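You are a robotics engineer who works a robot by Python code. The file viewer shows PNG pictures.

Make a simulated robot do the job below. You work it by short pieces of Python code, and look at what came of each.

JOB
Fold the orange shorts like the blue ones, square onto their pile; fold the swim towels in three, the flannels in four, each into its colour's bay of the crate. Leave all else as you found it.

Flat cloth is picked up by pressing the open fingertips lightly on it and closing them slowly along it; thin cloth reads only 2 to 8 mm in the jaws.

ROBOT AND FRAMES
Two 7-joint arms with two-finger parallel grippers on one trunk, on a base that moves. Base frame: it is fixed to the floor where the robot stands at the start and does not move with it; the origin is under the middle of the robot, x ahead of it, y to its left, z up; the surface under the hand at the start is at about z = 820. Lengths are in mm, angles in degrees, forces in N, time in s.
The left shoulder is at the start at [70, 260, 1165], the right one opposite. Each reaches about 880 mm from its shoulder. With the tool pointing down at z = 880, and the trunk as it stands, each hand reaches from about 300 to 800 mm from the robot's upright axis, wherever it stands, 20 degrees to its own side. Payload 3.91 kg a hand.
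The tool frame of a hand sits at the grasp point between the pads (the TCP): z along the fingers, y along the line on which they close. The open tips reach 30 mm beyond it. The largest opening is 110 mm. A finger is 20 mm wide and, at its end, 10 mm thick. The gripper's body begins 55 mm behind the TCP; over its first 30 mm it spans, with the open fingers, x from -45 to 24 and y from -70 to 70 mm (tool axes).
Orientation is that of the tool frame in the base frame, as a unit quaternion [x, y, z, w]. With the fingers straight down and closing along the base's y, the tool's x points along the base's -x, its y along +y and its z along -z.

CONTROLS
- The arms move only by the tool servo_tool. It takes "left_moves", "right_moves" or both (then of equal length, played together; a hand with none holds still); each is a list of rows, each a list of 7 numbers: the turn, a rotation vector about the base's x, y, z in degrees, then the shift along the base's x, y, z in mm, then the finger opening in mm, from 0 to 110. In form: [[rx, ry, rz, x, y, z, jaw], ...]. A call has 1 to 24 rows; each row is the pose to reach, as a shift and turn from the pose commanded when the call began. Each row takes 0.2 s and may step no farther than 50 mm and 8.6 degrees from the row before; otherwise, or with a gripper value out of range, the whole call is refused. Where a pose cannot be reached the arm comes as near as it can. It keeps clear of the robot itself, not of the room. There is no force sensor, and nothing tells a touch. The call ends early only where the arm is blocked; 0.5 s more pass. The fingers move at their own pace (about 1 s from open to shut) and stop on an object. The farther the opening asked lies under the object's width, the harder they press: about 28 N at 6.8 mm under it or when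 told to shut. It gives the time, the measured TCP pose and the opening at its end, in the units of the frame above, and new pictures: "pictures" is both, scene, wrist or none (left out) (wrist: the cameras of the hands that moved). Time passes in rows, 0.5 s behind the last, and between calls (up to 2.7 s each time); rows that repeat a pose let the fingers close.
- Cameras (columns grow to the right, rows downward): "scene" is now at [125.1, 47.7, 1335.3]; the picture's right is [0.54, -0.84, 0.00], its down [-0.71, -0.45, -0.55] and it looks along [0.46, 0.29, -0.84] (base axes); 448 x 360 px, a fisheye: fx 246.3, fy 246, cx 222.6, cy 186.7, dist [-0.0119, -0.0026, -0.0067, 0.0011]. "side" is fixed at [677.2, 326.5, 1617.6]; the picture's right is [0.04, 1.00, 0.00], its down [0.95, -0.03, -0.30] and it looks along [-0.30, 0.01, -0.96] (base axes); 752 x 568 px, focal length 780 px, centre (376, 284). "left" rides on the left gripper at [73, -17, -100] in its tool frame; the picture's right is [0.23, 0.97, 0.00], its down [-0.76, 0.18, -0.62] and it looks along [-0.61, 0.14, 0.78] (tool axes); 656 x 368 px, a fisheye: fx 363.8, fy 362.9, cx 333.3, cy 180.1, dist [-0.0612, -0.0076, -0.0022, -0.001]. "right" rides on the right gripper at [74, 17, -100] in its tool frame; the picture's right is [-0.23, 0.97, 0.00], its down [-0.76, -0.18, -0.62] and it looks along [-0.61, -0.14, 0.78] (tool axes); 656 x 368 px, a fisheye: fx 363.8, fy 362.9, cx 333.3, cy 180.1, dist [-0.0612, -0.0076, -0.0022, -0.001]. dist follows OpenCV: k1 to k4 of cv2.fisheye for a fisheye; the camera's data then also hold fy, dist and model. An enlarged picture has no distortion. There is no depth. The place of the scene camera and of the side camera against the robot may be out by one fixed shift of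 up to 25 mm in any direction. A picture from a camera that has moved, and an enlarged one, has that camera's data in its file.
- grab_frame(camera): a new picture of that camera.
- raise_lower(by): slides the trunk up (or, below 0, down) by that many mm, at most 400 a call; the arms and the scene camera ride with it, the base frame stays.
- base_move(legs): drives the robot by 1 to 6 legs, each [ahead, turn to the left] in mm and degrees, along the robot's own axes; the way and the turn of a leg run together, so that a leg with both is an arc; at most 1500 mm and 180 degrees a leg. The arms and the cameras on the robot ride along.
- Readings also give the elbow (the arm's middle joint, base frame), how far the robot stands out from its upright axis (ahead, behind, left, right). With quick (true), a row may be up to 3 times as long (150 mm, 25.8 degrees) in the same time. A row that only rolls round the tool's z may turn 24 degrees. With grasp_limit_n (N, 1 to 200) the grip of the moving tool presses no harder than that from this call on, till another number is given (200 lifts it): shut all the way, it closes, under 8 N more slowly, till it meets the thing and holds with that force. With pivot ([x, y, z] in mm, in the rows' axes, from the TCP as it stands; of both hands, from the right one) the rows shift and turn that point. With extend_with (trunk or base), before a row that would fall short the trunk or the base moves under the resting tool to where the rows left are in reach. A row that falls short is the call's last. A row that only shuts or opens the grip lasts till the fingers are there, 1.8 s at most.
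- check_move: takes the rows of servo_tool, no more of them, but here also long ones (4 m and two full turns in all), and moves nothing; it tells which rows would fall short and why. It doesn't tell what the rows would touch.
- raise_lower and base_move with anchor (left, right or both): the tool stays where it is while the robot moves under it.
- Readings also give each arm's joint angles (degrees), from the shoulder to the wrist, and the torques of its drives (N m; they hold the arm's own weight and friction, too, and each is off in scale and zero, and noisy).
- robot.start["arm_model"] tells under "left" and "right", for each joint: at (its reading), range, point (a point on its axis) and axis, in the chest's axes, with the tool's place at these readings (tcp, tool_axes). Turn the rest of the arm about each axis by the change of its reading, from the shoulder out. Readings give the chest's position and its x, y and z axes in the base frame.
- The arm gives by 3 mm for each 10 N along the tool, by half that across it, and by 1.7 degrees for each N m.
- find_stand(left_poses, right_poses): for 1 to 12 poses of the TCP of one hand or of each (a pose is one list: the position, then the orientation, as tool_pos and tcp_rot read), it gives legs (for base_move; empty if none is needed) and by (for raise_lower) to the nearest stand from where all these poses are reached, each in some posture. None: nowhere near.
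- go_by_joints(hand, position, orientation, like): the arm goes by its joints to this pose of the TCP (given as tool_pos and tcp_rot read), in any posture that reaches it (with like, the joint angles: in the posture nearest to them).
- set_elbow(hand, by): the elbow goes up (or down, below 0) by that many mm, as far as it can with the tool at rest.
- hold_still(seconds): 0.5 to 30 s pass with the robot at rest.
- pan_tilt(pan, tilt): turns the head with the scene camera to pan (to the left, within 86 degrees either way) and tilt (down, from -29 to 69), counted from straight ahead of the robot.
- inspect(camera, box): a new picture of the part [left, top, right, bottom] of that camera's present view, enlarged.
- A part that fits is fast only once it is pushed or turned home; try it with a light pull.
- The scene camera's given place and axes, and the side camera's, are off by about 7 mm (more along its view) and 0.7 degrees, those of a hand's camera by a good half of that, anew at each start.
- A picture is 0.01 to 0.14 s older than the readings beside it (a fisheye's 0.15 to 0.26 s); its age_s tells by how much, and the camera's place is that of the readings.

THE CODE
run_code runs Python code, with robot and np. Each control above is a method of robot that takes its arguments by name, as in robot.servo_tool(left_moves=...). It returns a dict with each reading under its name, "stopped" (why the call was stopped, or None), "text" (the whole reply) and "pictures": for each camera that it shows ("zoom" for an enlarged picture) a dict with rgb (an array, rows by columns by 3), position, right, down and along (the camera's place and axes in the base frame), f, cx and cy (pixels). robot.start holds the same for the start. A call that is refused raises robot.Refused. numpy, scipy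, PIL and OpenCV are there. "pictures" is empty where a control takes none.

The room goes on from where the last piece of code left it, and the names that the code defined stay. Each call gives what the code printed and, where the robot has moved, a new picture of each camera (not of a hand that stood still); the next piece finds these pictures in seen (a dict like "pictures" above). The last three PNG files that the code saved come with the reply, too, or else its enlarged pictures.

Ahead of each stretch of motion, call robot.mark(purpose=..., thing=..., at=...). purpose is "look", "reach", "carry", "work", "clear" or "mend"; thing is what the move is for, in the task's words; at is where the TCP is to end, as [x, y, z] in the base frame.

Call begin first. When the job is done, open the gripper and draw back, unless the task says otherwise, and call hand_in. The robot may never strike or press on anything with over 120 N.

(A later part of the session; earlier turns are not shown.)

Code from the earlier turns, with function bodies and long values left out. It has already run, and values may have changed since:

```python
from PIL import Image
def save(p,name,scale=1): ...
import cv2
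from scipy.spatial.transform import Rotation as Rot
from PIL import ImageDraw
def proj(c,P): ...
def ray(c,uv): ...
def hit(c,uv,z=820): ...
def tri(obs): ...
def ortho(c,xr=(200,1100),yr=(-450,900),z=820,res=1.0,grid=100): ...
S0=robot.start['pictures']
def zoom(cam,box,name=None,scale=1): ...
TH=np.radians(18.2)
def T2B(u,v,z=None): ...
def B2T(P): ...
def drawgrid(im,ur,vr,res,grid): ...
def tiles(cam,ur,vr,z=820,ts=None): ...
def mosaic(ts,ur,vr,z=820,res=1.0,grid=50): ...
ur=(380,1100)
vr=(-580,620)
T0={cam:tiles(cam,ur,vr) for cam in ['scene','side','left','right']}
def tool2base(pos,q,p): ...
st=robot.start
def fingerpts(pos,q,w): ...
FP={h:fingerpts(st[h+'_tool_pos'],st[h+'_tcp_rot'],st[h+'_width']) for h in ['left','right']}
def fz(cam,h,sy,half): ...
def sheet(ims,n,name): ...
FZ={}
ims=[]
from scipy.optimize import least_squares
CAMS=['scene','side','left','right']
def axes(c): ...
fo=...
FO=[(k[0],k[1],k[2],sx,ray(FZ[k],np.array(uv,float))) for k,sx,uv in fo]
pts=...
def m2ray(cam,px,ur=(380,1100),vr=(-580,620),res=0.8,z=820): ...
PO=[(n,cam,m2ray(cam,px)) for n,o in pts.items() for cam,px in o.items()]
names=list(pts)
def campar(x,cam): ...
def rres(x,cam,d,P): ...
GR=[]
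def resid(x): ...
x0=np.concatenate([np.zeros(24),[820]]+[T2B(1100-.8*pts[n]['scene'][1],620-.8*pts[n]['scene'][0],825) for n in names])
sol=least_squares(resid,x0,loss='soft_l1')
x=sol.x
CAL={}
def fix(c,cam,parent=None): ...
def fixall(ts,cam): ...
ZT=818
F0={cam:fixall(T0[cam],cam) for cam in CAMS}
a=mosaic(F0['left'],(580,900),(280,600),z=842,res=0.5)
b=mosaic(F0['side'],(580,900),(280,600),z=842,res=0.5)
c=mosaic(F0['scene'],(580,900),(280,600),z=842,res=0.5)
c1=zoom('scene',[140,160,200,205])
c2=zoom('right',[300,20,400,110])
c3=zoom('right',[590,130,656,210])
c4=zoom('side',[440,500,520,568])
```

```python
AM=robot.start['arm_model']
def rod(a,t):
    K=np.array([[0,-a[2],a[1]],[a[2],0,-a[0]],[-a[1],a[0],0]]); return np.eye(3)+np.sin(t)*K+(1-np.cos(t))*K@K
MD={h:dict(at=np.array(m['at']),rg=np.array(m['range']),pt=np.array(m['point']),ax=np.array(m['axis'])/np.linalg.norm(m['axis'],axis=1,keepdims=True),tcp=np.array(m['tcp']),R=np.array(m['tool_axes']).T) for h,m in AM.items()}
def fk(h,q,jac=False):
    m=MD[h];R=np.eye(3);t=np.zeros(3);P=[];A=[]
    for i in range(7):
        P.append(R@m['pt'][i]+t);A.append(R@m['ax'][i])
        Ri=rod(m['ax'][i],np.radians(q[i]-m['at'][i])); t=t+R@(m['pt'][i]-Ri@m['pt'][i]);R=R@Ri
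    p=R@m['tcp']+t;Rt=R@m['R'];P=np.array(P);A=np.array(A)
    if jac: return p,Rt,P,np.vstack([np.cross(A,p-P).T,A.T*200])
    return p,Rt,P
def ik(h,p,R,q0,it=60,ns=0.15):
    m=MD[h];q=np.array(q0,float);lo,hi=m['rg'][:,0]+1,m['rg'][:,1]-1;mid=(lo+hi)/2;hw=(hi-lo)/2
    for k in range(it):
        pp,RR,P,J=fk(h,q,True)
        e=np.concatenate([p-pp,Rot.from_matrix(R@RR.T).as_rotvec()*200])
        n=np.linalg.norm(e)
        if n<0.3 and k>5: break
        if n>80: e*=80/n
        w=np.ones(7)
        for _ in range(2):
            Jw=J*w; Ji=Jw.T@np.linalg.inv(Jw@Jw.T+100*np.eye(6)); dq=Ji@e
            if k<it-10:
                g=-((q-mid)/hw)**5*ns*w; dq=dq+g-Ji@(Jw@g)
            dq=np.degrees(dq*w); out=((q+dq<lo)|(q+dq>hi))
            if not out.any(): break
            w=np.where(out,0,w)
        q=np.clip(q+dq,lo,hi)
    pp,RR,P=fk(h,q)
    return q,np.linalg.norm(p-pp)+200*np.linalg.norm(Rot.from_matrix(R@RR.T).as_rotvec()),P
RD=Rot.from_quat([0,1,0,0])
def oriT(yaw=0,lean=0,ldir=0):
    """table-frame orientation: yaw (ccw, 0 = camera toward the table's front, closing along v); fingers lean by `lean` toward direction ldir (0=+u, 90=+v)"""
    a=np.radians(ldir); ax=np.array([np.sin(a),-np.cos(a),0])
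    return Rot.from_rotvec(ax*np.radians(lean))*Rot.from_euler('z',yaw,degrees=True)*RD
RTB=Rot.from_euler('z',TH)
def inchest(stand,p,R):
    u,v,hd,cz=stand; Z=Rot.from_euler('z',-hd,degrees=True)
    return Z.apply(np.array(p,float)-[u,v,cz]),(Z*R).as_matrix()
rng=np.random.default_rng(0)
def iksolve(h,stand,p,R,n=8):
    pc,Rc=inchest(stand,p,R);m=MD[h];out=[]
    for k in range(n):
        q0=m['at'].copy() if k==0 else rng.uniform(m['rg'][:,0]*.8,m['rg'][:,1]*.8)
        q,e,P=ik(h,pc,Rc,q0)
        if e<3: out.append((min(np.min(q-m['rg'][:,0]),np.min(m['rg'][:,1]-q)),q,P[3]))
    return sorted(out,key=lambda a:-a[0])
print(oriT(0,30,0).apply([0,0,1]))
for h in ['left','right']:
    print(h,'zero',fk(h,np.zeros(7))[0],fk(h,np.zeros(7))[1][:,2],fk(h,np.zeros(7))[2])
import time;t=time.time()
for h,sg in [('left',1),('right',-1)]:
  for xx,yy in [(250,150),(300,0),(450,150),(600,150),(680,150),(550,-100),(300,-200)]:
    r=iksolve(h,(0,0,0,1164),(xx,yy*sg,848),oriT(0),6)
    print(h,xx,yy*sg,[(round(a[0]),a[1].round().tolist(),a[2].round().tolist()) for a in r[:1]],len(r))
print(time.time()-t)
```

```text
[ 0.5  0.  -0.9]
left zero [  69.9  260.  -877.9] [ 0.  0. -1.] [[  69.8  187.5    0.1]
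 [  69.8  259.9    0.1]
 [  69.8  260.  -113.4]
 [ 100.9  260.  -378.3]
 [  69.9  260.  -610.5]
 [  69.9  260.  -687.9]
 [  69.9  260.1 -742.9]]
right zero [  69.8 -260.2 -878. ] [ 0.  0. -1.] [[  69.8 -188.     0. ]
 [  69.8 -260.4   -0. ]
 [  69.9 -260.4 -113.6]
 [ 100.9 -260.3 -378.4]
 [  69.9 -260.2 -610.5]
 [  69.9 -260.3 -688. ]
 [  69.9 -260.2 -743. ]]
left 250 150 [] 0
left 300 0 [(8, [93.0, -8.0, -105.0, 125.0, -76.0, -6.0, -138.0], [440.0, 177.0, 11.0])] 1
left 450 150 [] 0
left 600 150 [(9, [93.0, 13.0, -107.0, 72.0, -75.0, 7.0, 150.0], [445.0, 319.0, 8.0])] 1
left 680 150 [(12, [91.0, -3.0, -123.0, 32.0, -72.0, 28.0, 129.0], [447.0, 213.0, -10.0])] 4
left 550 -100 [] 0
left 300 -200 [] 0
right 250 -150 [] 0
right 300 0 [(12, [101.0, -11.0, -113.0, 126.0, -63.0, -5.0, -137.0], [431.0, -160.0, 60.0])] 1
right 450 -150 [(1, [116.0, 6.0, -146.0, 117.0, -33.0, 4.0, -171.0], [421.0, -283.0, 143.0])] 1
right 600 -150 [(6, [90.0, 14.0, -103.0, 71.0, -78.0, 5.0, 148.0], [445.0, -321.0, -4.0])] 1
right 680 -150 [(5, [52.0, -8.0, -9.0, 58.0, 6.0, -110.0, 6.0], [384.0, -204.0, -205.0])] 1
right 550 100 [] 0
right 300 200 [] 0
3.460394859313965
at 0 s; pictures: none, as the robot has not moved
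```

```python
def rodv(a,t):
    K=np.array([[0,-a[2],a[1]],[a[2],0,-a[0]],[-a[1],a[0],0]]); return np.eye(3)+np.sin(t)[:,None,None]*K+(1-np.cos(t))[:,None,None]*(K@K)
def fkv(h,q):
    m=MD[h];N=len(q);R=np.tile(np.eye(3),(N,1,1));t=np.zeros((N,3));P=[];A=[]
    for i in range(7):
        P.append(R@m['pt'][i]+t);A.append(R@m['ax'][i])
        Ri=rodv(m['ax'][i],np.radians(q[:,i]-m['at'][i])); t=t+np.einsum('nij,nj->ni',R,m['pt'][i]-Ri@m['pt'][i]);R=R@Ri
    p=R@m['tcp']+t;Rt=R@m['R'];P=np.stack(P,1);A=np.stack(A,1)
    J=np.concatenate([np.cross(A,p[:,None]-P),A*200],2).transpose(0,2,1)
    return p,Rt,P,J
def ikv(h,p,R,q0,it=70,free7=False,ns=0.25):
    m=MD[h];q=q0.copy();lo,hi=m['rg'][:,0]+1,m['rg'][:,1]-1
    if free7: lo=lo.copy();hi=hi.copy();lo[6]=-900;hi[6]=900
    for k in range(it):
        pp,RR,P,J=fkv(h,q)
        e=np.concatenate([p-pp,Rot.from_matrix(R@RR.transpose(0,2,1)).as_rotvec()*200],1)
        n=np.linalg.norm(e,axis=1,keepdims=True); e=e*np.minimum(1,80/np.maximum(n,1e-9))
        w=np.ones_like(q)
        for _ in range(2):
            Jw=J*w[:,None,:]; Ji=Jw.transpose(0,2,1)@np.linalg.inv(Jw@Jw.transpose(0,2,1)+60*np.eye(6)); dq=np.einsum('nij,nj->ni',Ji,e)
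            if k<it-12:
                g=(np.exp(-(q-lo)/12)-np.exp(-(hi-q)/12))*ns*w; dq=dq+g-np.einsum('nij,nj->ni',Ji,np.einsum('nij,nj->ni',Jw,g))
            dq=np.degrees(dq*w); out=((q+dq<lo)|(q+dq>hi)); w=np.where(out,0,w)
        q=np.clip(q+dq,lo,hi)
    pp,RR,P,J=fkv(h,q)
    err=np.linalg.norm(p-pp,axis=1)+200*np.linalg.norm(Rot.from_matrix(R@RR.transpose(0,2,1)).as_rotvec(),axis=1)
    mg=np.minimum(q-lo,hi-q).min(1)+1
    return q,err,mg,P
xs=np.arange(800,149,-50);ys=np.arange(500,-351,-50)
def reachmap(h,cz,z,R,q0,show=None):
    X,Y=np.meshgrid(xs,ys*(1 if h=='left' else -1),indexing='ij');p=np.stack([X.ravel(),Y.ravel(),np.full(X.size,z-cz)],1).astype(float)
    q,e,mg,P=ikv(h,p,np.tile(R.as_matrix(),(len(p),1,1)),np.tile(np.array(q0,float),(len(p),1)),free7=True)
    val=mg if show is None else ((q[:,show]+180)%360-180)
    print('     '+''.join('%5d'%y for y in Y[0]))
    for i,xv in enumerate(xs): print('%4d '%xv+''.join(('%5d'%val[i*len(ys)+j]) if e[i*len(ys)+j]<3 else '    .' for j in range(len(ys))))
for cz in [1164,1290,1400]:
    print('cz',cz,'elbow out'); reachmap('left',cz,848,oriT(0),[70,40,-80,80,-65,0,150])
print('elbow down');reachmap('left',1290,848,oriT(0),[30,10,0,70,0,-100,0])
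```

```text
cz 1164 elbow out
       500  450  400  350  300  250  200  150  100   50    0  -50 -100 -150 -200 -250 -300 -350
 800     .    .    .    .    .    .    .    .    .    .    .    .    .    .    .    .    .    .
 750     .    .    .    .    .    .    .    .    .    .    .    .    .    .    .    .    .    .
 700     .    .    .    3    8    9    7    1    .    .    .    .    .    .    .    .    .    .
 650    12   17   17   18   19   19   20   20   19   12    2    .    .    .    .    .    .    .
 600    17   18   18   19   20   21   21   22   22   20   12    2    .    .    .    .    .    .
 550    17   18   18   19   20   21   22   23   23   23   16    8    .    .    .    .    .    .
 500    16   17   18   19   20   21   22   23   24   24   18   11    3    .    .    .    .    .
 450    14   15   17   18   19   21   22   23   24   24   19   12    5    .    .    .    .    .
 400    11   13   15   17   15   14   15   18   22   24   18   11    4    .    .    .    .    .
 350     8   10   10    7    4    4    5    8   12   18   15    9    3    .    .    .    .    .
 300     3    7    1    .    .    .    .    .    4   10   11    6    1    .    .    .    .    .
 250     8    .    .    .    .    .    .    .    .    3    6    1    .    .    .    .    .    .
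 200     3    .    .    .    .    .    .    .    .    .    1    .    .    .    .    .    .    .
 150     .    .    .    .    .    .    .    .    .    .    .    .    .    .    .    .    .    .
cz 1290 elbow out
       500  450  400  350  300  250  200  150  100   50    0  -50 -100 -150 -200 -250 -300 -350
 800     .    .    .    .    .    .    .    .    .    .    .    .    .    .    .    .    .    .
 750     .    .    .    .    .    .    .    .    .    .    .    .    .    .    .    .    .    .
 700     .    .    .    .    .    .    .    .    .    .    .    .    .    .    .    .    .    .
 650     .    9   21   23   23   23   22   21   12    .    .    .    .    .    .    .    .    .
 600    24   24   24   24   24   24   23   23   22   16    6    .    .    .    .    .    .    .
 550    25   25   24   24   24   24   24   24   23   22   14    5    .    .    .    .    .    .
 500    25   25   24   24   24   24   24   24   23   23   17   10    1    .    .    .    .    .
 450    25   24   24   24   24   24   24   24   23   23   18   11    4    .    .    .    .    .
 400    24   24   24   23   23   23   23   23   23   22   18   11    4    .    .    .    .    .
 350    25   24   23   22   20   19   20   22   21   21   16   10    3    .    .    .    .    .
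 300    26   22   17   14   12   11   13   15   19   19   13    7    1    .    .    .    .    .
 250    22   16   11    7    5    4    6    9   13   14    8    3    1    .    .    .    .    .
 200    18   11    6    2    .    .    1    3    8    7    2    1    .    .    .    .    .    .
 150    15    8    3    .    .    .    .    .    1    1    .    .    .    .    .    .    .    .
cz 1400 elbow out
       500  450  400  350  300  250  200  150  100   50    0  -50 -100 -150 -200 -250 -300 -350
 800     .    .    .    .    .    .    .    .    .    .    .    .    .    .    .    .    .    .
 750     .    .    .    .    .    .    .    .    .    .    .    .    .    .    .    .    .    .
 700     .    .    .    .    .    .    .    .    .    .    .    .    .    .    .    .    .    .
 650     .    .    .    .    .    .    .    .    .    .    .    .    .    .    .    .    .    .
 600     .   14   27   30   29   28   27   21   12    .    .    .    .    .    .    .    .    .
 550    33   31   30   29   28   28   27   26   24   16    4    3    .    .    .    .    .    .
 500    33   32   31   30   29   28   27   26   25   22   15    4    1    .    .    .    .    .
 450    34   33   32   30   29   28   27   26   25   23   18   10    3    .    .    .    .    .
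 400    36   34   32   31   29   28   27   25   24   23   19   12    5    .    .    .    .    .
 350    38   36   34   31   29   27   26   24   23   22   19   12    6    2    .    .    .    .
 300    42   39   36   33   30   27   25   23   21   20   18   11    5    4    .    .    .    .
 250    40   34   30   27   26   25   23   20   19   17   15    9    4    1    .    .    .    .
 200    35   30   26   23   21   21   20   17   15   14   12    6    1    .    2    .    .    .
 150    32   27   23   20   18   18   16   12   11   10    8    3    1   10    3    .    .    .
elbow down
       500  450  400  350  300  250  200  150  100   50    0  -50 -100 -150 -200 -250 -300 -350
 800     .    .    .    .    .    .    .    .    .    .    .    .    .    .    .    .    .    .
 750     .    .    .    .    .    .    .    .    .    .    .    .    .    .    .    .    .    .
 700     .    .    6   23   26   23   19   15    .    .    .    .    .    .    .    .    .    .
 650    28   23   19   17   16   16   17   15   12    9    4    .    .    .    .    .    .    .
 600    16   13   11   10    9    9    9   10   12    9    5    3    .    .    .    .    .    .
 550    10    7    5    4    4    3    4    4    6    8    8    3    .    .    .    .    .    .
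 500     5    3    1    .    .    .    .    1    1    3    5    6    .    .    .    .    .    .
 450     1    .    .    .    .    .    .    .    .    .    1    4    3    .    .    .    .    .
 400     .    .    .    .    .    .    .    .    .    .    .    1    4    .    .    .    .    .
 350     .    .    .    .    .    .    .    .    .    .    .    .    1    2    .    .    .    .
 300     .    .    .    .    .    .    .    .    .    .    .    .    .    2    .    .    .    .
 250     .    .    .    .    1    .    .    .    .    .    .    .    .    1    .    .    .    .
 200     .    .    1    2    1    .    1    1    .    .    .    .    .    .    1    .    .    .
 150     .    .    2    .    .    .    .    1    1    .    .    .    .    .    1    .    .    .
at 0 s; pictures: none, as the robot has not moved
```

```python
QS={'left':np.array([70,40,-80,80,-65,0,0.]),'right':np.array([70,40,-80,80,-65,0,0.])}
def margins(h,stands,p,R,it=45):
    stands=np.asarray(stands,float);Z=Rot.from_euler('z',-stands[:,2:3],degrees=True)
    pc=Z.apply(np.array(p,float)-np.c_[stands[:,0],stands[:,1],stands[:,3]]);Rc=(Z*R).as_matrix()
    q,e,mg,P=ikv(h,pc,Rc,np.tile(QS[h],(len(pc),1)),it=it)
    return np.where(e<3,np.minimum(mg,np.minimum(q[:,3]-8,40)),-e/5),q
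import itertools
stands=np.array(list(itertools.product([200,250,300],range(-240,321,40),range(-50,51,10),[1320,1400])),float)
t=time.time()
far=[(790,175),(790,-95)];near=[(510,255),(510,-175)]
res={}
for asg,(hf,hn) in {'farL':('left','right'),'farR':('right','left')}.items():
    ms=[]
    for h,pp,opts in [(hf,far[0],[(0,0),(15,0)]),(hf,far[1],[(0,0),(25,0)]),(hn,near[0],[(0,0)]),(hn,near[1],[(0,0)])]:
        ms.append(np.max([margins(h,stands,(*pp,850),oriT(180,l,d))[0] for l,d in opts],0))
    ms=np.array(ms);k=np.argsort(-ms.min(0))[:6]
    for i in k: print(asg,stands[i],ms[:,i])
print(time.time()-t)
cs=F0['side'][0]
for z in (150,200,250,300): print(z,hit(cs,np.array([[203,165],[140,128],[255,124]]),z))
```

```text
farL [ 300.  160.  -20. 1400.] [26.1  7.8  7.  26.7]
farL [ 300.  240.  -50. 1400.] [29.5 24.3  6.5 25.7]
farL [ 300.  200.  -40. 1400.] [28.2 21.1  5.5 25.8]
farL [ 300.  160.  -30. 1400.] [27.4 16.1  4.2 25.4]
farL [ 250.  200.  -30. 1400.] [27.3 11.7  4.  26.9]
farL [ 300.  120.  -10. 1400.] [26.4  3.7  5.7 26.4]
farR [ 300. -160.   50. 1400.] [24.3 29.4 25.8  6.5]
farR [ 300.  -80.   20. 1400.] [ 5.9 26.1 26.8  7.1]
farR [ 300. -120.   40. 1400.] [21.1 28.2 25.8  5.7]
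farR [ 300.  -80.   30. 1400.] [15.3 27.4 25.4  4.3]
farR [ 250. -160.   40. 1400.] [17.3 28.1 26.8  3.7]
farR [ 250. -120.   30. 1400.] [ 9.8 27.3 27.   3.6]
8.742840051651001
150 [[ -24.6   -9.2  150. ]
 [-114.9 -143.3  150. ]
 [-115.    97.7  150. ]]
200 [[  -0.4    1.9  200. ]
 [ -87.6 -127.7  200. ]
 [ -87.6  105.2  200. ]]
250 [[  23.9   13.   250. ]
 [ -60.3 -112.   250. ]
 [ -60.3  112.7  250. ]]
300 [[ 48.1  24.2 300. ]
 [-33.  -96.4 300. ]
 [-33.  120.2 300. ]]
at 0 s; pictures: none, as the robot has not moved
```

```python
mosaic(fixall(tiles('scene',(-300,1800),(300,2000),z=0),'scene'),(-300,1800),(200,2200),z=0,res=2,grid=100).save('m1.png')
mosaic(fixall(tiles('left',(-300,1800),(300,2000),z=0),'left'),(-300,1800),(200,2200),z=0,res=2,grid=100).save('m2.png')
save(zoom('scene',[0,0,170,200]),'m3.png',2)
```

```text
at 0 s; pictures: m1.png, m2.png, m3.png
```

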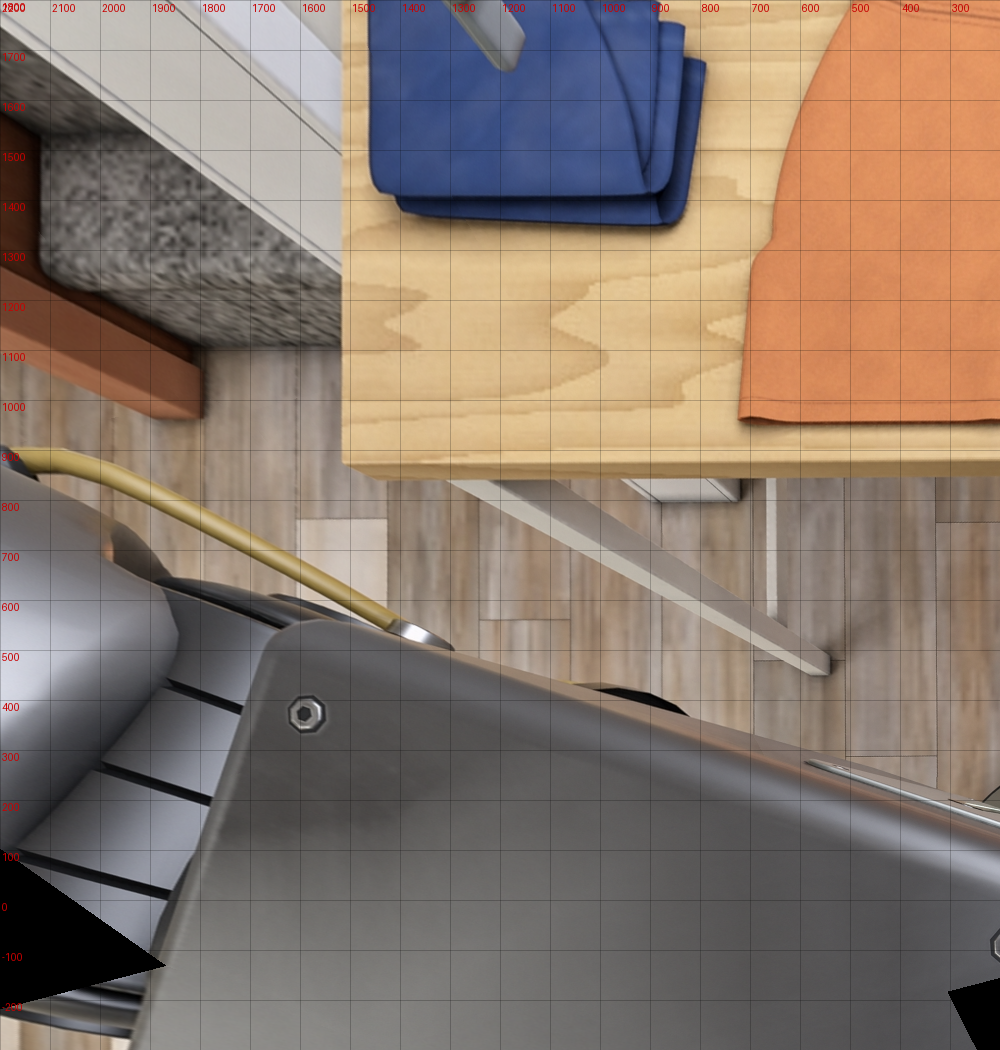

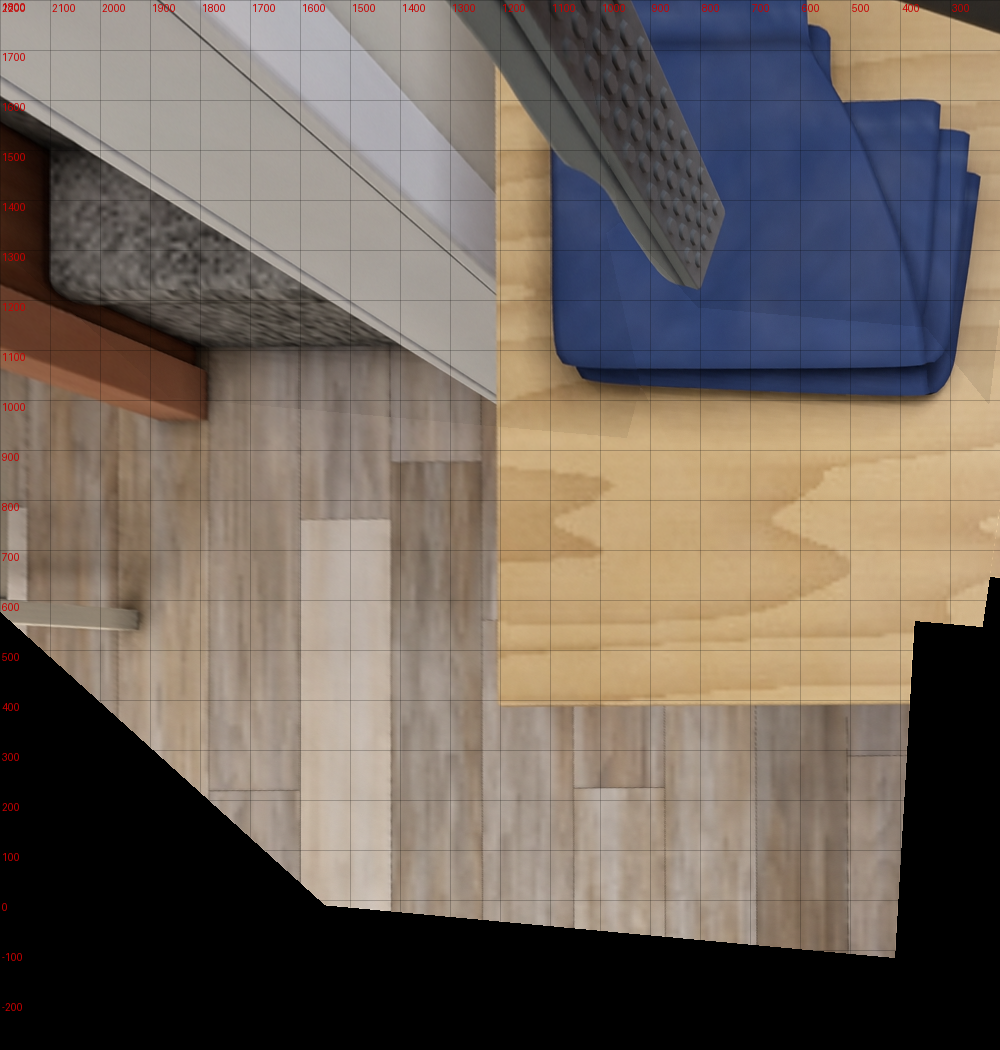

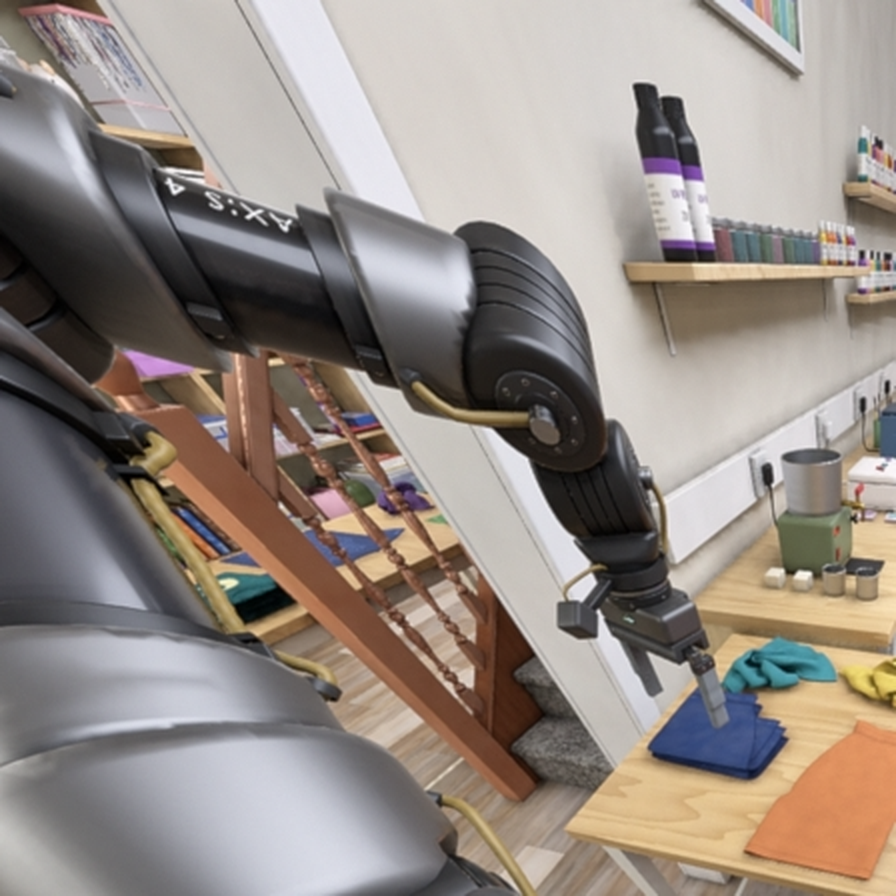

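```python
CMD={h:(np.array(st[h+'_tool_pos']),Rot.from_quat(st[h+'_tcp_rot'])) for h in ['left','right']}
def virt(stand,p,R,cur=(0.7,-3.7,0.1,1164.4)):
    pc,Rc=inchest(stand,p,R); Z=Rot.from_euler('z',cur[2],degrees=True)
    return Z.apply(pc)+[cur[0],cur[1],cur[3]],Z*Rot.from_matrix(Rc)
def vrows(h,stand,poses,yaws):
    p0,R0=CMD[h];rows=[]
    for (p,R) in poses:
        pb,Rb=virt(stand,p,R); rv=(Rb*R0.inv()).as_rotvec(degrees=True)
        if rv[2]>0 and np.linalg.norm(rv)>20: rv=rv*(1-360/np.linalg.norm(rv))
        rows.append([*rv,*(pb-p0),50])
    return np.round(rows,2).tolist()
stand=(300,225,-35,1400)
L=[((790,100,1100),oriT(-120)),((790,175,950),oriT(180)),((790,175,850),oriT(180)),((790,130,950),oriT(180)),((790,40,990),oriT(180)),((790,-50,950),oriT(180)),((790,-95,860),oriT(180))]
Rr=[((520,0,1100),oriT(-120)),((510,255,950),oriT(180)),((510,255,850),oriT(180)),((510,190,1000),oriT(180)),((510,40,1060),oriT(180)),((510,-110,1000),oriT(180)),((510,-175,860),oriT(180))]
print(robot.check_move(left_moves=vrows('left',stand,L,0))['text'])
print(robot.check_move(right_moves=vrows('right',stand,Rr,0))['text'])
print(robot.check_move(left_moves=vrows('left',stand,L,0),right_moves=vrows('right',stand,Rr,0))['text'])
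```

```text
left hand would fall short: row 1, 2, 3, 4, 5, 6, 7 (row 1: joint 1, 2 at its end (1 is at the shoulder); short by 87.0 mm and 19.0 degrees; another posture of the arm reaches the last pose; with extend_with the robot looks for a place from which the rows are in reach)
right hand would fall short: row 2, 3, 4 (row 2: joint 2, 5 at its end (1 is at the shoulder); short by 107.0 mm and 21.0 degrees; another posture of the arm reaches the last pose; with extend_with the robot looks for a place from which the rows are in reach)
left hand would fall short: row 1, 2, 3, 4, 5, 6, 7 (row 1: joint 1, 2 at its end (1 is at the shoulder); short by 87.0 mm and 19.0 degrees; another posture of the arm reaches the last pose; with extend_with the robot looks for a place from which the rows are in reach)
right hand would fall short: row 2, 3, 4 (row 2: joint 2, 5 at its end (1 is at the shoulder); short by 107.0 mm and 21.0 degrees; another posture of the arm reaches the last pose; with extend_with the robot looks for a place from which the rows are in reach)
at 0 s; pictures: scene, side
```

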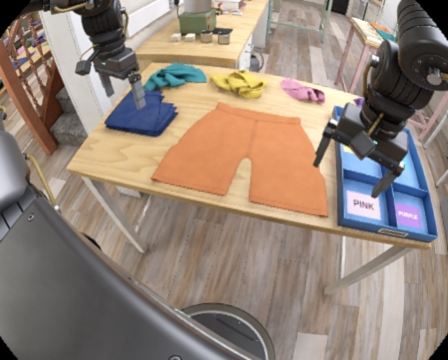

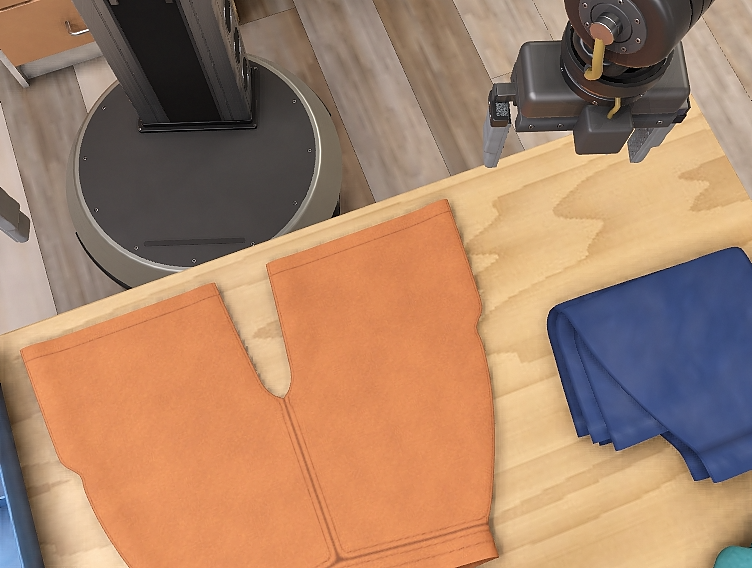

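```python
def track(h,stands,path,q0=None,it0=50,it=22):
    stands=np.asarray(stands,float);Z=Rot.from_euler('z',-stands[:,2:3],degrees=True)
    q=np.tile(QS[h] if q0 is None else q0,(len(stands),1));out=[];qs=[]
    for k,(p,R) in enumerate(path):
        pc=Z.apply(np.array(p,float)-np.c_[stands[:,0],stands[:,1],stands[:,3]]);Rc=(Z*R).as_matrix()
        q,e,mg,P=ikv(h,pc,Rc,q,it=it0 if k==0 else it)
        out.append(np.where(e<3,np.minimum(mg,np.minimum(q[:,3]-8,40)),-e/5));qs.append(q)
    return np.array(out),np.array(qs)
stands=np.array(list(itertools.product([220,260,300],range(200,341,20),range(-50,-9,5),[1300,1360,1420])),float)
stands=stands[np.hypot(stands[:,0]-450,stands[:,1]-540)>305]
Rr=[((515,-175,860),oriT(180)),((515,-110,1000),oriT(180)),((515,40,1050),oriT(180)),((515,120,1035),oriT(180)),((515,190,990),oriT(180)),((515,255,850),oriT(180))]
mr,qr=track('right',stands,Rr)
for lean,ld in [(0,0),(25,0),(35,0),(35,-30)]:
    L=[((790,175,850),oriT(180)),((790,130,950),oriT(180,lean*.3,ld)),((790,40,990),oriT(180,lean*.6,ld)),((790,-50,950),oriT(180,lean,ld)),((790,-95,860),oriT(180,lean,ld))]
    ml,ql=track('left',stands,L)
    k=np.argsort(-np.minimum(mr.min(0),ml.min(0)))[:4]
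    for i in k: print(lean,ld,stands[i],mr[:,i],ml[:,i],qr[-1,i].round())
```

```text
0 0 [ 300.  260.  -35. 1420.] [29.  18.7 15.5  6.4  1.   1. ] [27.7 20.  20.7 14.1 -3. ] [  41.  -22. -111.   74.  -77.  -43.  -25.]
0 0 [ 300.  200.  -25. 1420.] [28.6 14.1 10.3  2.4 -4.   1.1] [27.2 19.9 20.4  9.8 -3.2] [ 31. -22. -98.  67. -82. -56. -26.]
0 0 [ 260.  260.  -30. 1300.] [23.7 16.   9.9 11.1  1.1 -4.1] [24.3 21.  21.4  8.4 -0.6] [  62.  -22. -107.   95.  -83.  -26.   -1.]
0 0 [ 260.  240.  -30. 1360.] [25.6 19.5 14.1  7.  -1.7 -4.2] [25.6 20.5 21.  10.9 -2. ] [  47.  -21. -103.   81.  -83.  -40.  -17.]
25 0 [ 300.  240.  -30. 1420.] [29.2 18.3 12.   5.7  1.   1. ] [27.2 18.5 17.1  7.6  1.3] [  40.  -22. -111.   74.  -77.  -44.  -20.]
25 0 [ 260.  260.  -30. 1360.] [26.  19.3 13.4  9.9  1.2 -1.1] [25.4 19.4 18.1  6.5  1.1] [  51.  -22. -107.   83.  -83.  -35.  -13.]
25 0 [ 260.  280.  -35. 1360.] [26.1 19.6 17.7  9.9  1.1 -1.3] [25.7 19.2 18.  10.   5.3] [  51.  -22. -107.   82.  -83.  -35.  -18.]
25 0 [ 300.  240.  -25. 1360.] [25.7  7.8  2.1  6.5  1.  -1.4] [24.8 19.3 17.6  3.1  1.1] [  51.  -22. -112.   90.  -83.  -35.    1.]
35 0 [ 300.  260.  -35. 1420.] [29.  18.7 15.5  6.4  1.   1. ] [27.7 17.6 15.   7.5  3. ] [  41.  -22. -111.   74.  -77.  -43.  -25.]
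35 0 [ 300.  240.  -30. 1420.] [29.2 18.3 12.   5.7  1.   1. ] [27.2 17.8 15.   5.2 -1.1] [  40.  -22. -111.   74.  -77.  -44.  -20.]
35 0 [ 260.  260.  -30. 1360.] [26.  19.3 13.4  9.9  1.2 -1.1] [25.4 18.8 16.3  4.6  1.9] [  51.  -22. -107.   83.  -83.  -35.  -13.]
35 0 [ 260.  260.  -25. 1300.] [23.4 11.   5.2 10.5  2.9 -1.2] [24.  19.5 15.2  1.   1.1] [  64.  -22. -109.   97.  -83.  -25.    7.]
35 -30 [ 260.  300.  -30. 1360.] [26.7 18.7 12.9 16.   5.6  2.2] [24.8 21.6 22.  14.   4.2] [  62.  -21. -118.   90.  -73.  -26.   -6.]
35 -30 [ 260.  300.  -25. 1300.] [23.7 14.3  4.5  7.7  8.3  2.1] [23.5 21.9 18.8  7.9  2.9] [  74.  -21. -118.  104.  -72.  -20.   11.]
35 -30 [ 220.  320.  -30. 1300.] [24.5 19.1 18.2 19.8  9.2  2.1] [23.6 21.9 22.7 12.5  3.5] [  75.  -21. -116.   95.  -71.  -16.   -3.]
35 -30 [ 260.  240.  -25. 1420.] [29.8 18.3 15.4 10.1  2.   1.9] [26.8 22.4 23.  17.5  3.3] [  45.  -21. -110.   71.  -74.  -39.  -21.]
at 0 s; pictures: none, as the robot has not moved
```

```python
def foldarc(u,v0,vc,z0,n,h=0.85,zend=None):
    r=v0-vc; out=[]
    for a in np.linspace(0,np.pi,n):
        out.append((u,vc+r*np.cos(a),z0+h*abs(r)*np.sin(a)))
    return out
pL=foldarc(795,180,40,850,9);pR=foldarc(500,258,40,850,9)
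for cz in (1320,1360,1400):
  for bu,bv in [(250,280),(250,300),(270,280)]:
    for hd in (-15,-20):
        s=[(bu,bv,hd,cz)]
        ml,ql=track('left',s,[(p,oriT(180)) for p in pL[:5]]);mr,qr=track('right',s,[(p,oriT(180)) for p in pR[:5]])
        print(cz,bu,bv,hd,ml.ravel().round(),mr.ravel().round())
    for hd in (-42,-48):
        s=[(bu,bv,hd,cz)]
        ml,ql=track('left',s,[(p,oriT(180,min(15,i*4),-10)) for i,p in enumerate(pL[3:])]);mr,qr=track('right',s,[(p,oriT(180)) for p in pR[3:]])
        print(cz,bu,bv,hd,'     ',ml.ravel().round(),mr.ravel().round())
```

```text
1320 250 280 -15 [ 21.  20.  16.   8. -17.] [  5.   4.  10. -20. -16.]
1320 250 280 -20 [23. 22. 21. 16.  5.] [3. 2. 7. 6. 1.]
1320 250 280 -42       [23. 22. 22. 21. 18. 11.] [ 5. 18. 24. 25. 25. 26.]
1320 250 280 -48       [22. 22. 22. 22. 22. 24.] [ 2. 13. 23. 26. 25. 26.]
1320 250 300 -15 [17. 17. 12.  3. -9.] [ 8.  7. 10.  1. -4.]
1320 250 300 -20 [23. 21. 20. 12. -1.] [ 5.  5. 10.  5.  1.]
1320 250 300 -42       [23. 22. 22. 21. 12. -1.] [ 8. 20. 25. 24. 25. 27.]
1320 250 300 -48       [22. 22. 22. 22. 22. 19.] [ 4. 15. 25. 25. 25. 26.]
1320 270 280 -15 [21. 21. 17.  9. -3.] [  4.   3.   7. -11. -17.]
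1320 270 280 -20 [23. 22. 21. 17.  6.] [  2.   1.   6.   2. -34.]
1320 270 280 -42       [23. 22. 22. 21. 18. 12.] [ 5. 17. 20. 24. 24. 26.]
1320 270 280 -48       [22. 22. 22. 21. 22. 24.] [ 2. 14. 24. 25. 25. 26.]
1360 250 280 -15 [ 19.  19.  15.   6. -24.] [ 7.  6. 10.  5. -1.]
1360 250 280 -20 [23. 21. 20. 15.  3.] [5. 3. 8. 9. 4.]
1360 250 280 -42       [23. 23. 22. 22. 15. -1.] [ 5. 17. 25. 25. 25. 28.]
1360 250 280 -48       [23. 22. 22. 23. 24. 21.] [ 1. 12. 22. 25. 26. 27.]
1360 250 300 -15 [ 15.  16.  11.  -1. -54.] [10.  8. 13.  4. -4.]
1360 250 300 -20 [23. 20. 19. 11.  2.] [ 7.  6. 10.  8.  4.]
1360 250 300 -42       [23. 23. 22. 20.  7. -6.] [ 8. 20. 25. 25. 26. 28.]
1360 250 300 -48       [23. 22. 22. 23. 22. 11.] [ 4. 15. 25. 25. 26. 27.]
1360 270 280 -15 [20. 20. 16.  8. -4.] [ 7.  4.  8.  2. -5.]
1360 270 280 -20 [23. 21. 21. 16.  5.] [4. 2. 6. 6. 1.]
1360 270 280 -42       [23. 23. 22. 22. 16.  5.] [ 5. 18. 23. 24. 25. 28.]
1360 270 280 -48       [23. 22. 22. 22. 23. 21.] [ 2. 13. 24. 25. 25. 27.]
1400 250 280 -15 [ 15.  17.  13.   3. -33.] [10.  8. 11. 10.  4.]
1400 250 280 -20 [24. 21. 20. 14. -1.] [ 7.  5.  9. 14.  8.]
1400 250 280 -42       [24. 23. 23. 22.  9. -5.] [ 5. 17. 24. 25. 26. 29.]
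1400 250 280 -48       [24. 23. 23. 24. 24.  9.] [ 1. 12. 22. 25. 26. 29.]
1400 250 300 -15 [  9.  13.   8.   1. -55.] [13. 10. 14.  9.  4.]
1400 250 300 -20 [21. 20. 18.  9.  3.] [10.  8. 12. 13.  8.]
1400 250 300 -42       [24. 23. 23. 17. -3. -9.] [ 8. 20. 24. 25. 27. 29.]
1400 250 300 -48       [24. 23. 23. 24. 18. -3.] [ 4. 15. 24. 25. 27. 29.]
1400 270 280 -15 [18. 19. 15.  6. -7.] [10.  7.  9.  7.  1.]
1400 270 280 -20 [24. 21. 20. 15.  2.] [ 7.  4.  7. 10.  5.]
1400 270 280 -42       [24. 23. 23. 22. 12. -3.] [ 5. 17. 24. 25. 26. 29.]
1400 270 280 -48       [24. 23. 23. 24. 24. 15.] [ 2. 13. 24. 25. 26. 29.]
at 0 s; pictures: none, as the robot has not moved
```

```python
pL=foldarc(795,180,40,850,9);pR=foldarc(505,256,40,850,9)
def leg_end(s,d,a):
    th=np.radians(s[2]);ar=np.radians(a)
    ch=d*np.sinc(ar/2/np.pi); return (s[0]+ch*np.cos(th+ar/2),s[1]+ch*np.sin(th+ar/2),s[2]+a,s[3])
G=np.array(list(itertools.product(range(160,341,30),range(160,401,30),range(-65,-4,6),[1360])),float)
G=G[np.hypot(G[:,0]-450,G[:,1]-540)>305]
t=time.time()
ml,ql=track('left',G,[(p,oriT(180)) for p in pL[:5]]);mr,qr=track('right',G,[(p,oriT(180)) for p in pR[:5]])
ml2,_=track('left',G,[(p,oriT(180)) for p in pL[2:]]);mr2,_=track('right',G,[(p,oriT(180)) for p in pR[2:][::-1]]);mr2=mr2[::-1]
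print(time.time()-t)
for sw in (2,3,4):
    m1=np.minimum(ml[:sw+1].min(0),mr[:sw+1].min(0)); m2=np.minimum(ml2[sw-2:].min(0),mr2[sw-2:].min(0))
    print(sw,[(G[i,:3].tolist(),round(m1[i])) for i in np.argsort(-m1)[:6]])
    print('  ',[(G[i,:3].tolist(),round(m2[i])) for i in np.argsort(-m2)[:6]])
    best=[]
    for i in np.where(m1>6)[0]:
        for j in np.where(m2>6)[0]:
            d=G[j,:2]-G[i,:2];a=np.radians((G[i,2]+G[j,2])/2);lat=-d[0]*np.sin(a)+d[1]*np.cos(a)
            if abs(lat)<10: best.append((min(m1[i],m2[j])-0.03*abs(G[i,2]-G[j,2]),G[i,:3].tolist(),G[j,:3].tolist(),round(m1[i]),round(m2[j])))
    for b in sorted(best,reverse=True)[:5]: print('     ',b[1:])
```

```text
5.923302888870239
2 [([190.0, 370.0, -29.0], 11), ([190.0, 340.0, -23.0], 9), ([220.0, 310.0, -17.0], 9), ([250.0, 280.0, -11.0], 8), ([160.0, 400.0, -35.0], 8), ([190.0, 280.0, -17.0], 8)]
   [([310.0, 250.0, -35.0], -5), ([280.0, 280.0, -41.0], -5), ([280.0, 250.0, -35.0], -5), ([310.0, 220.0, -29.0], -5), ([280.0, 190.0, -23.0], -5), ([340.0, 250.0, -35.0], -5)]
3 [([220.0, 310.0, -23.0], 7), ([190.0, 310.0, -23.0], 7), ([190.0, 340.0, -29.0], 7), ([220.0, 280.0, -17.0], 6), ([190.0, 370.0, -35.0], 6), ([250.0, 280.0, -17.0], 5)]
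   [([280.0, 280.0, -47.0], 2), ([280.0, 250.0, -41.0], 2), ([280.0, 220.0, -35.0], 1), ([340.0, 250.0, -41.0], 1), ([310.0, 250.0, -41.0], 1), ([280.0, 280.0, -53.0], 1)]
4 [([220.0, 310.0, -23.0], 5), ([220.0, 310.0, -29.0], 3), ([220.0, 280.0, -23.0], 3), ([190.0, 310.0, -29.0], 3), ([190.0, 340.0, -35.0], 2), ([250.0, 280.0, -23.0], 2)]
   [([310.0, 250.0, -41.0], 11), ([280.0, 280.0, -47.0], 11), ([310.0, 250.0, -47.0], 10), ([340.0, 250.0, -47.0], 10), ([280.0, 250.0, -47.0], 10), ([280.0, 280.0, -53.0], 10)]
at 0 s; pictures: none, as the robot has not moved
```

```python
def show(tag,s,pl,pr):
    ml,ql=track('left',[s],pl);mr,qr=track('right',[s],pr)
    print(tag,np.round(s),'L',ml.ravel().round(),'R',mr.ravel().round()); return ql[:,0],qr[:,0]
lL=[0,8,15,20,20,20,15,10,10];lR=[0,8,15,18,15,5,-8,-20,-30]
PL=[(p,oriT(180,l,-70)) for p,l in zip(pL,lL)];PR=[(p,oriT(180,-l,-90)) for p,l in zip(pR,lR)]
PR=[(p,oriT(180,l,90)) for p,l in zip(pR,[0,8,15,18,20,22,25,28,30])]
for S1 in [(215,310,-20,1360),(215,320,-22,1360),(200,330,-24,1360)]:
    ql,qr=show('S1',S1,PL[:5],PR[:5])
    for d,a in [(60,-20),(90,-20),(90,-25),(120,-20)]:
        S2=leg_end(S1,d,a); show('  S2',S2,PL[4:],PR[4:]); print('     leg clearance',np.hypot(S2[0]-450,S2[1]-540).round())
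print(ql.round(),qr.round())
```

```text
S1 [ 215  310  -20 1360] L [18. 26. 29. 26. 16.] R [ 9. 17. 21. 14. 14.]
  S2 [ 267.  280.  -40. 1360.] L [29. 31. 29. 20. 10.] R [22. 28. 32. 31. 31.]
     leg clearance 318.0
  S2 [ 293.  265.  -40. 1360.] L [29. 30. 29. 24. 18.] R [16. 22. 32. 32. 32.]
     leg clearance 317.0
  S2 [ 290.  262.  -45. 1360.] L [28. 30. 29. 29. 28.] R [21. 27. 32. 31. 30.]
     leg clearance 321.0
  S2 [ 318.  250.  -40. 1360.] L [28. 30. 29. 26. 22.] R [11. 16. 28. 32. 33.]
     leg clearance 318.0
S1 [ 215  320  -22 1360] L [20. 26. 29. 28. 18.] R [ 9. 17. 22. 16. 17.]
  S2 [ 266.  288.  -42. 1360.] L [29. 31. 29. 22. 12.] R [24. 31. 31. 30. 29.]
     leg clearance 312.0
  S2 [ 291.  273.  -42. 1360.] L [29. 30. 29. 26. 20.] R [18. 25. 32. 31. 31.]
     leg clearance 311.0
  S2 [ 289.  269.  -47. 1360.] L [28. 30. 29. 29. 30.] R [23. 30. 31. 30. 29.]
     leg clearance 315.0
  S2 [ 316.  257.  -42. 1360.] L [28. 30. 29. 28. 24.] R [13. 19. 31. 32. 32.]
     leg clearance 313.0
S1 [ 200  330  -24 1360] L [19. 26. 29. 29. 18.] R [ 9. 17. 26. 21. 22.]
  S2 [ 249.  297.  -44. 1360.] L [29. 31. 29. 23. 10.] R [30. 32. 31. 29. 27.]
     leg clearance 315.0
  S2 [ 274.  280.  -44. 1360.] L [29. 30. 29. 28. 21.] R [24. 31. 31. 30. 29.]
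     leg clearance 314.0
  S2 [ 272.  277.  -49. 1360.] L [28. 30. 29. 29. 32.] R [27. 32. 31. 29. 27.]
     leg clearance 318.0
  S2 [ 299.  263.  -44. 1360.] L [28. 30. 29. 28. 26.] R [18. 25. 32. 31. 31.]
     leg clearance 315.0
[[  71.   -4. -116.   35.  -60.    8.  -21.]
 [  75.    7. -108.   57.  -58.   -3.  -14.]
 [  78.    9. -105.   65.  -55.   -6.  -10.]
 [  80.    6. -104.   63.  -52.   -6.  -10.]
 [  80.   -5. -105.   47.  -53.   -0.  -12.]] [[  66.  -14. -117.   89.  -68.  -23.  -10.]
 [  77.   -6. -114.  106.  -63.  -18.   -5.]
 [  84.    6. -112.  118.  -57.  -14.   -7.]
 [  90.   19. -112.  123.  -54.   -7.  -15.]
 [  93.   33. -113.  122.  -53.    1.  -28.]]
at 0 s; pictures: none, as the robot has not moved
```

```python
from scipy.interpolate import PchipInterpolator
HS=['left','right']
LAST=dict(st); JAW={'left':110.,'right':110.}
def stand_of(r=None):
    r=r or LAST; b=r['robot x, y, heading']; uv=B2T(np.array([b[0],b[1],0.]))
    return (uv[0],uv[1],b[2]-18.2,r['chest position'][2])
def meas(h,r=None):
    r=r or LAST; return B2T(np.array(r[h+'_tool_pos'],float)),RTB.inv()*Rot.from_quat(r[h+'_tcp_rot'])
CMD={}
def sync(hs=HS):
    for h in hs: CMD[h]=meas(h)
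def rep(r):
    LAST.update({k:v for k,v in r.items() if k!='pictures'})
    if r.get('stopped'): print('STOPPED',r['stopped'])
    print('t',LAST['time'],'stand',np.round(stand_of(),1))
    for h in HS:
        p,R=meas(h); print(' ',h,p,'err',(p-CMD[h][0]) if h in CMD else '','ang',round(np.degrees((R*CMD[h][1].inv()).magnitude()),1) if h in CMD else '','w',LAST[h+'_width'],'q',np.round(LAST[h+'_joint angles']).astype(int))
def O(yaw=0,lean=0,ldir=0):
    return np.array([yaw,lean*np.cos(np.radians(ldir)),lean*np.sin(np.radians(ldir))],float)
def o2R(o): return oriT(o[0],np.hypot(o[1],o[2]),np.degrees(np.arctan2(o[2],o[1])))
def R2o(R,near):
    z=R.apply([0,0,1]);l=np.degrees(np.arccos(np.clip(-z[2],-1,1)));d=np.degrees(np.arctan2(z[1],z[0]))
    Y=(oriT(0,l,d)*RD.inv()).inv()*R*RD.inv(); y=Y.as_rotvec(degrees=True)[2]
    return O(y+360*np.round((near-y)/360),l,d)
def curo(h):
    # yaw unwrapped so that it follows joint 7 (about -180 relative to the robot when joint 7 is 0)
    j7=LAST[h+'_joint angles'][6]*(1 if h=='left' else -1)
    return R2o(CMD[h][1],stand_of()[2]-180+j7)
def plan(keys,v=45,w=8.0,jr=25):
    """keys: list of dicts {left:(p,o,jaw), right:(...), v:mm/row, n:min rows}; None keeps the last value"""
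    hs=[h for h in HS if any(h in k for k in keys)]
    K={h:[np.r_[CMD[h][0],curo(h),JAW[h]]] for h in hs};T=[0.]
    for k in keys:
        c=k.get('n',0.05)
        for h in hs:
            a=K[h][-1].copy()
            if h in k:
                p,o,j=k[h]
                if p is not None:a[:3]=p
                if o is not None:a[3:6]=o
                if j is not None:a[6]=j
            d=a-K[h][-1];K[h].append(a)
            c=max(c,np.linalg.norm(d[:3])/k.get('v',v),np.linalg.norm(d[3:6])/w,abs(d[6])/k.get('jr',jr))
        T.append(T[-1]+c)
    f={h:PchipInterpolator(T,np.array(K[h])) for h in hs}
    s=np.linspace(0,T[-1],600);cost=np.diff(s)*0.999
    for h in hs:
        d=np.diff(f[h](s),axis=0);cost=np.maximum(cost,np.maximum(np.linalg.norm(d[:,:3],axis=1)/49,np.linalg.norm(d[:,3:6],axis=1)/8.3))
    C=np.r_[0,np.cumsum(cost)];n=int(np.ceil(C[-1]-1e-6));ss=np.interp(np.linspace(0,C[-1],n+1)[1:],C,s)
    return {h:f[h](ss) for h in hs}
def torows(h,A):
    p0,R0=CMD[h];rows=[];prev=np.zeros(3)
    for a in A:
        rv=RTB.apply((o2R(a[3:6])*R0.inv()).as_rotvec(degrees=True));n=np.linalg.norm(rv)
        if n>90:
            alt=rv*(1-360/n)
            if np.linalg.norm(alt-prev)<np.linalg.norm(rv-prev): rv=alt
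        prev=rv;rows.append([*rv,*RTB.apply(a[:3]-p0),float(np.clip(a[6],0,110))])
    return np.round(rows,3).tolist()
def check(P):
    n=len(next(iter(P.values())));idx=np.unique(np.round(np.linspace(0,n-1,min(n,24))).astype(int))
    r=robot.check_move(**{h+'_moves':torows(h,A[idx]) for h,A in P.items()});print('check(%d rows):'%n,r['text'].split('\nat ')[0]);return 'short' not in r['text'] or 'would fall short' not in r['text']
def run(P,pictures='none',quiet=False,**kw):
    n=len(next(iter(P.values())));nc=int(np.ceil(n/24));b=np.round(np.linspace(0,n,nc+1)).astype(int)
    for i in range(nc):
        r=robot.servo_tool(**{h+'_moves':torows(h,A[b[i]:b[i+1]]) for h,A in P.items()},pictures=pictures if i==nc-1 else 'none',**kw)
        for h,A in P.items():
            a=A[b[i+1]-1];CMD[h]=(a[:3].copy(),o2R(a[3:6]));JAW[h]=float(a[6])
        LAST.update({k:v for k,v in r.items() if k!='pictures'})
        if r.get('stopped'):
            rep(r);print(r['text'][:600]);sync(list(P));raise RuntimeError('stopped')
    if not quiet: rep(r)
    return r
def mark(purpose,thing,p): robot.mark(purpose=purpose,thing=thing,at=[round(float(a),1) for a in T2B(p[0],p[1],p[2])])
def legs_to(u,v,hd,back=False):
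    s=stand_of();d=np.array([u-s[0],v-s[1]]);a=np.degrees(np.arctan2(d[1],d[0]));L=np.linalg.norm(d)
    if back: a+=180;L=-L
    wr=lambda x:(x+180)%360-180
    return [[0,round(wr(a-s[2]),1)],[round(L,1),0],[0,round(wr(hd-a),1)]]
def rob2T(p,s=None):
    s=s or stand_of();a=np.radians(s[2]);return np.array([s[0]+p[0]*np.cos(a)-p[1]*np.sin(a),s[1]+p[0]*np.sin(a)+p[1]*np.cos(a),p[2]])
sync()
mark('reach','orange shorts',(795,180,850))
r=robot.raise_lower(by=196);rep(r);sync()
s=stand_of();p=rob2T((470,230,1080));R=oriT(180+22+s[2])
m,q=track('left',[s],[(p,R)]);print(m,q)
r=robot.go_by_joints(hand='left',position=T2B(*p).tolist(),orientation=(RTB*R).as_quat().tolist(),like=q[0,0].tolist());CMD['left']=(p,R);rep(r);print(r['text'])
```

```text
t 3.0 stand [  -0.5   -3.7  -18.1 1361. ]
  left [ 537.3  337.1 1257.2] err [  0.8   1.4 195.8] ang 0.0 w 110.0 q [-19 128  16 115 -68  29 133]
  right [ 428.4 -158.3 1257.7] err [  0.3   0.2 194.6] ang 0.0 w 109.9 q [ 124    3 -105  102  -70   31 -170]
[[21.7]] [[[ 108.4   30.2 -122.9  116.1  -62.3    4.4   14.4]]]
t 7.8 stand [  -0.5   -3.7  -18.1 1362.3]
  left [ 518.7   68.9 1079.8] err [ 0.9 -0.  -0.2] ang 0.2 w 110.0 q [ 107   30 -120  116  -65    4   14]
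  right [ 428.1 -158.4 1258.5] err [-0.3 -0.1  0.8] ang 0.0 w 109.9 q [ 124    3 -105  102  -70   31 -170]
time: 7.8
left_tool_pos: [471.2, 227.4, 1079.8]
left_tcp_rot: [0.982, 0.191, 0.001, -0.001]
left_width: 110.0
left_joint angles: [106.6, 30.5, -120.0, 115.8, -64.9, 3.8, 14.5]
left_joint torques: [14.06, -2.37, 6.77, -0.74, 0.13, -0.11, -0.18]
left_elbow: [400.7, 432.1, 1445.7]
right_tool_pos: [456.2, -16.8, 1258.5]
right_tcp_rot: [0.001, 1.0, 0.0, -0.001]
right_width: 109.9
right_joint angles: [124.2, 3.0, -104.9, 101.9, -69.8, 30.7, -170.1]
right_joint torques: [16.36, 5.18, 4.65, -4.4, 0.1, 0.23, -0.01]
right_elbow: [386.9, -249.8, 1567.5]
trunk travel left (down, up): [-871.0, 69.0]
robot x, y, heading: [0.7, -3.7, 0.1]
stands out: [558.0, 284.0, 506.0, 325.0]
chest position: [1.2, 0.1, 1362.3]
chest axes: [[1.0, 0.0, -0.0002], [0.0, 1.0, -0.0002], [0.0002, 0.0002, 1.0]]
head pan, tilt: [32.3, 56.6]
at 8 s; pictures: scene, right, left, side
```

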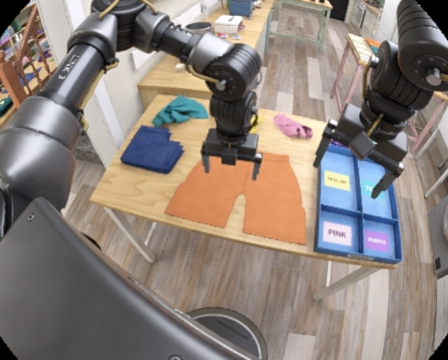

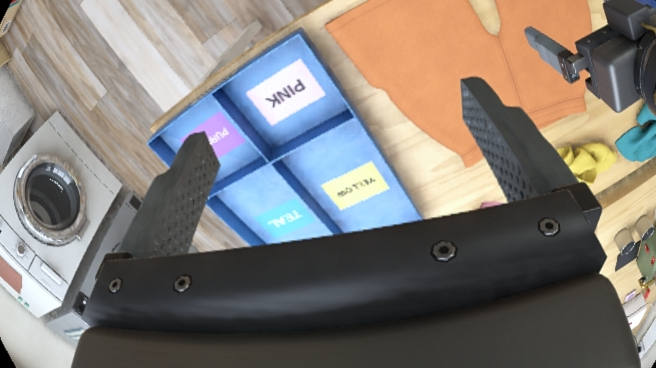

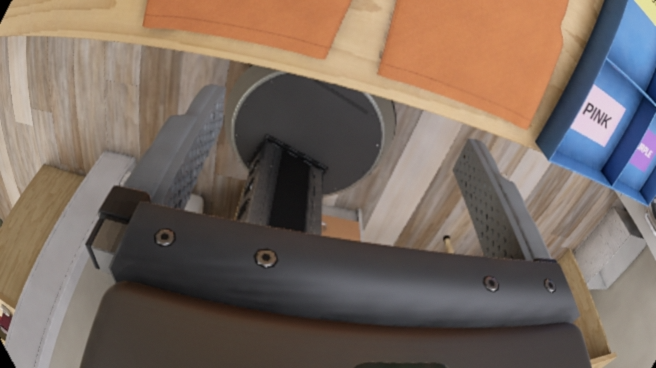

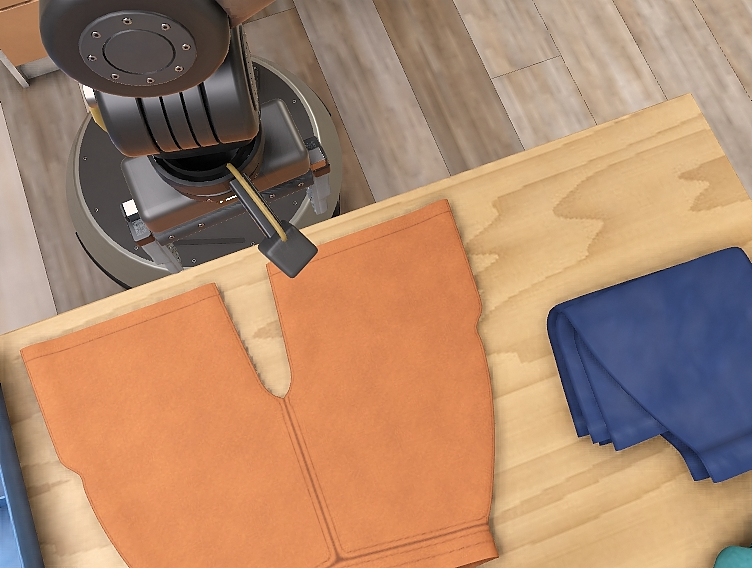

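```python
def view(cam,ur,vr,z=None,res=0.8,name='m1.png',grid=50,ts=None):
    z=ZT if z is None else z
    F=fixall(tiles(cam,ur,vr,z,ts),cam); im=mosaic(F,ur,vr,z,res,grid)
    if name: im.save(name)
    return F,im
F1,_=view('scene',(400,1150),(-620,620),name='m1.png')
F1l,_=view('left',(-1200,600),(-900,1300),z=0,res=2,grid=100,name='m2.png')
F1r,_=view('right',(400,1000),(-650,0),z=860,res=0.7,name='m3.png')
```

```text
at 8 s; pictures: m1.png, m2.png, m3.png
```

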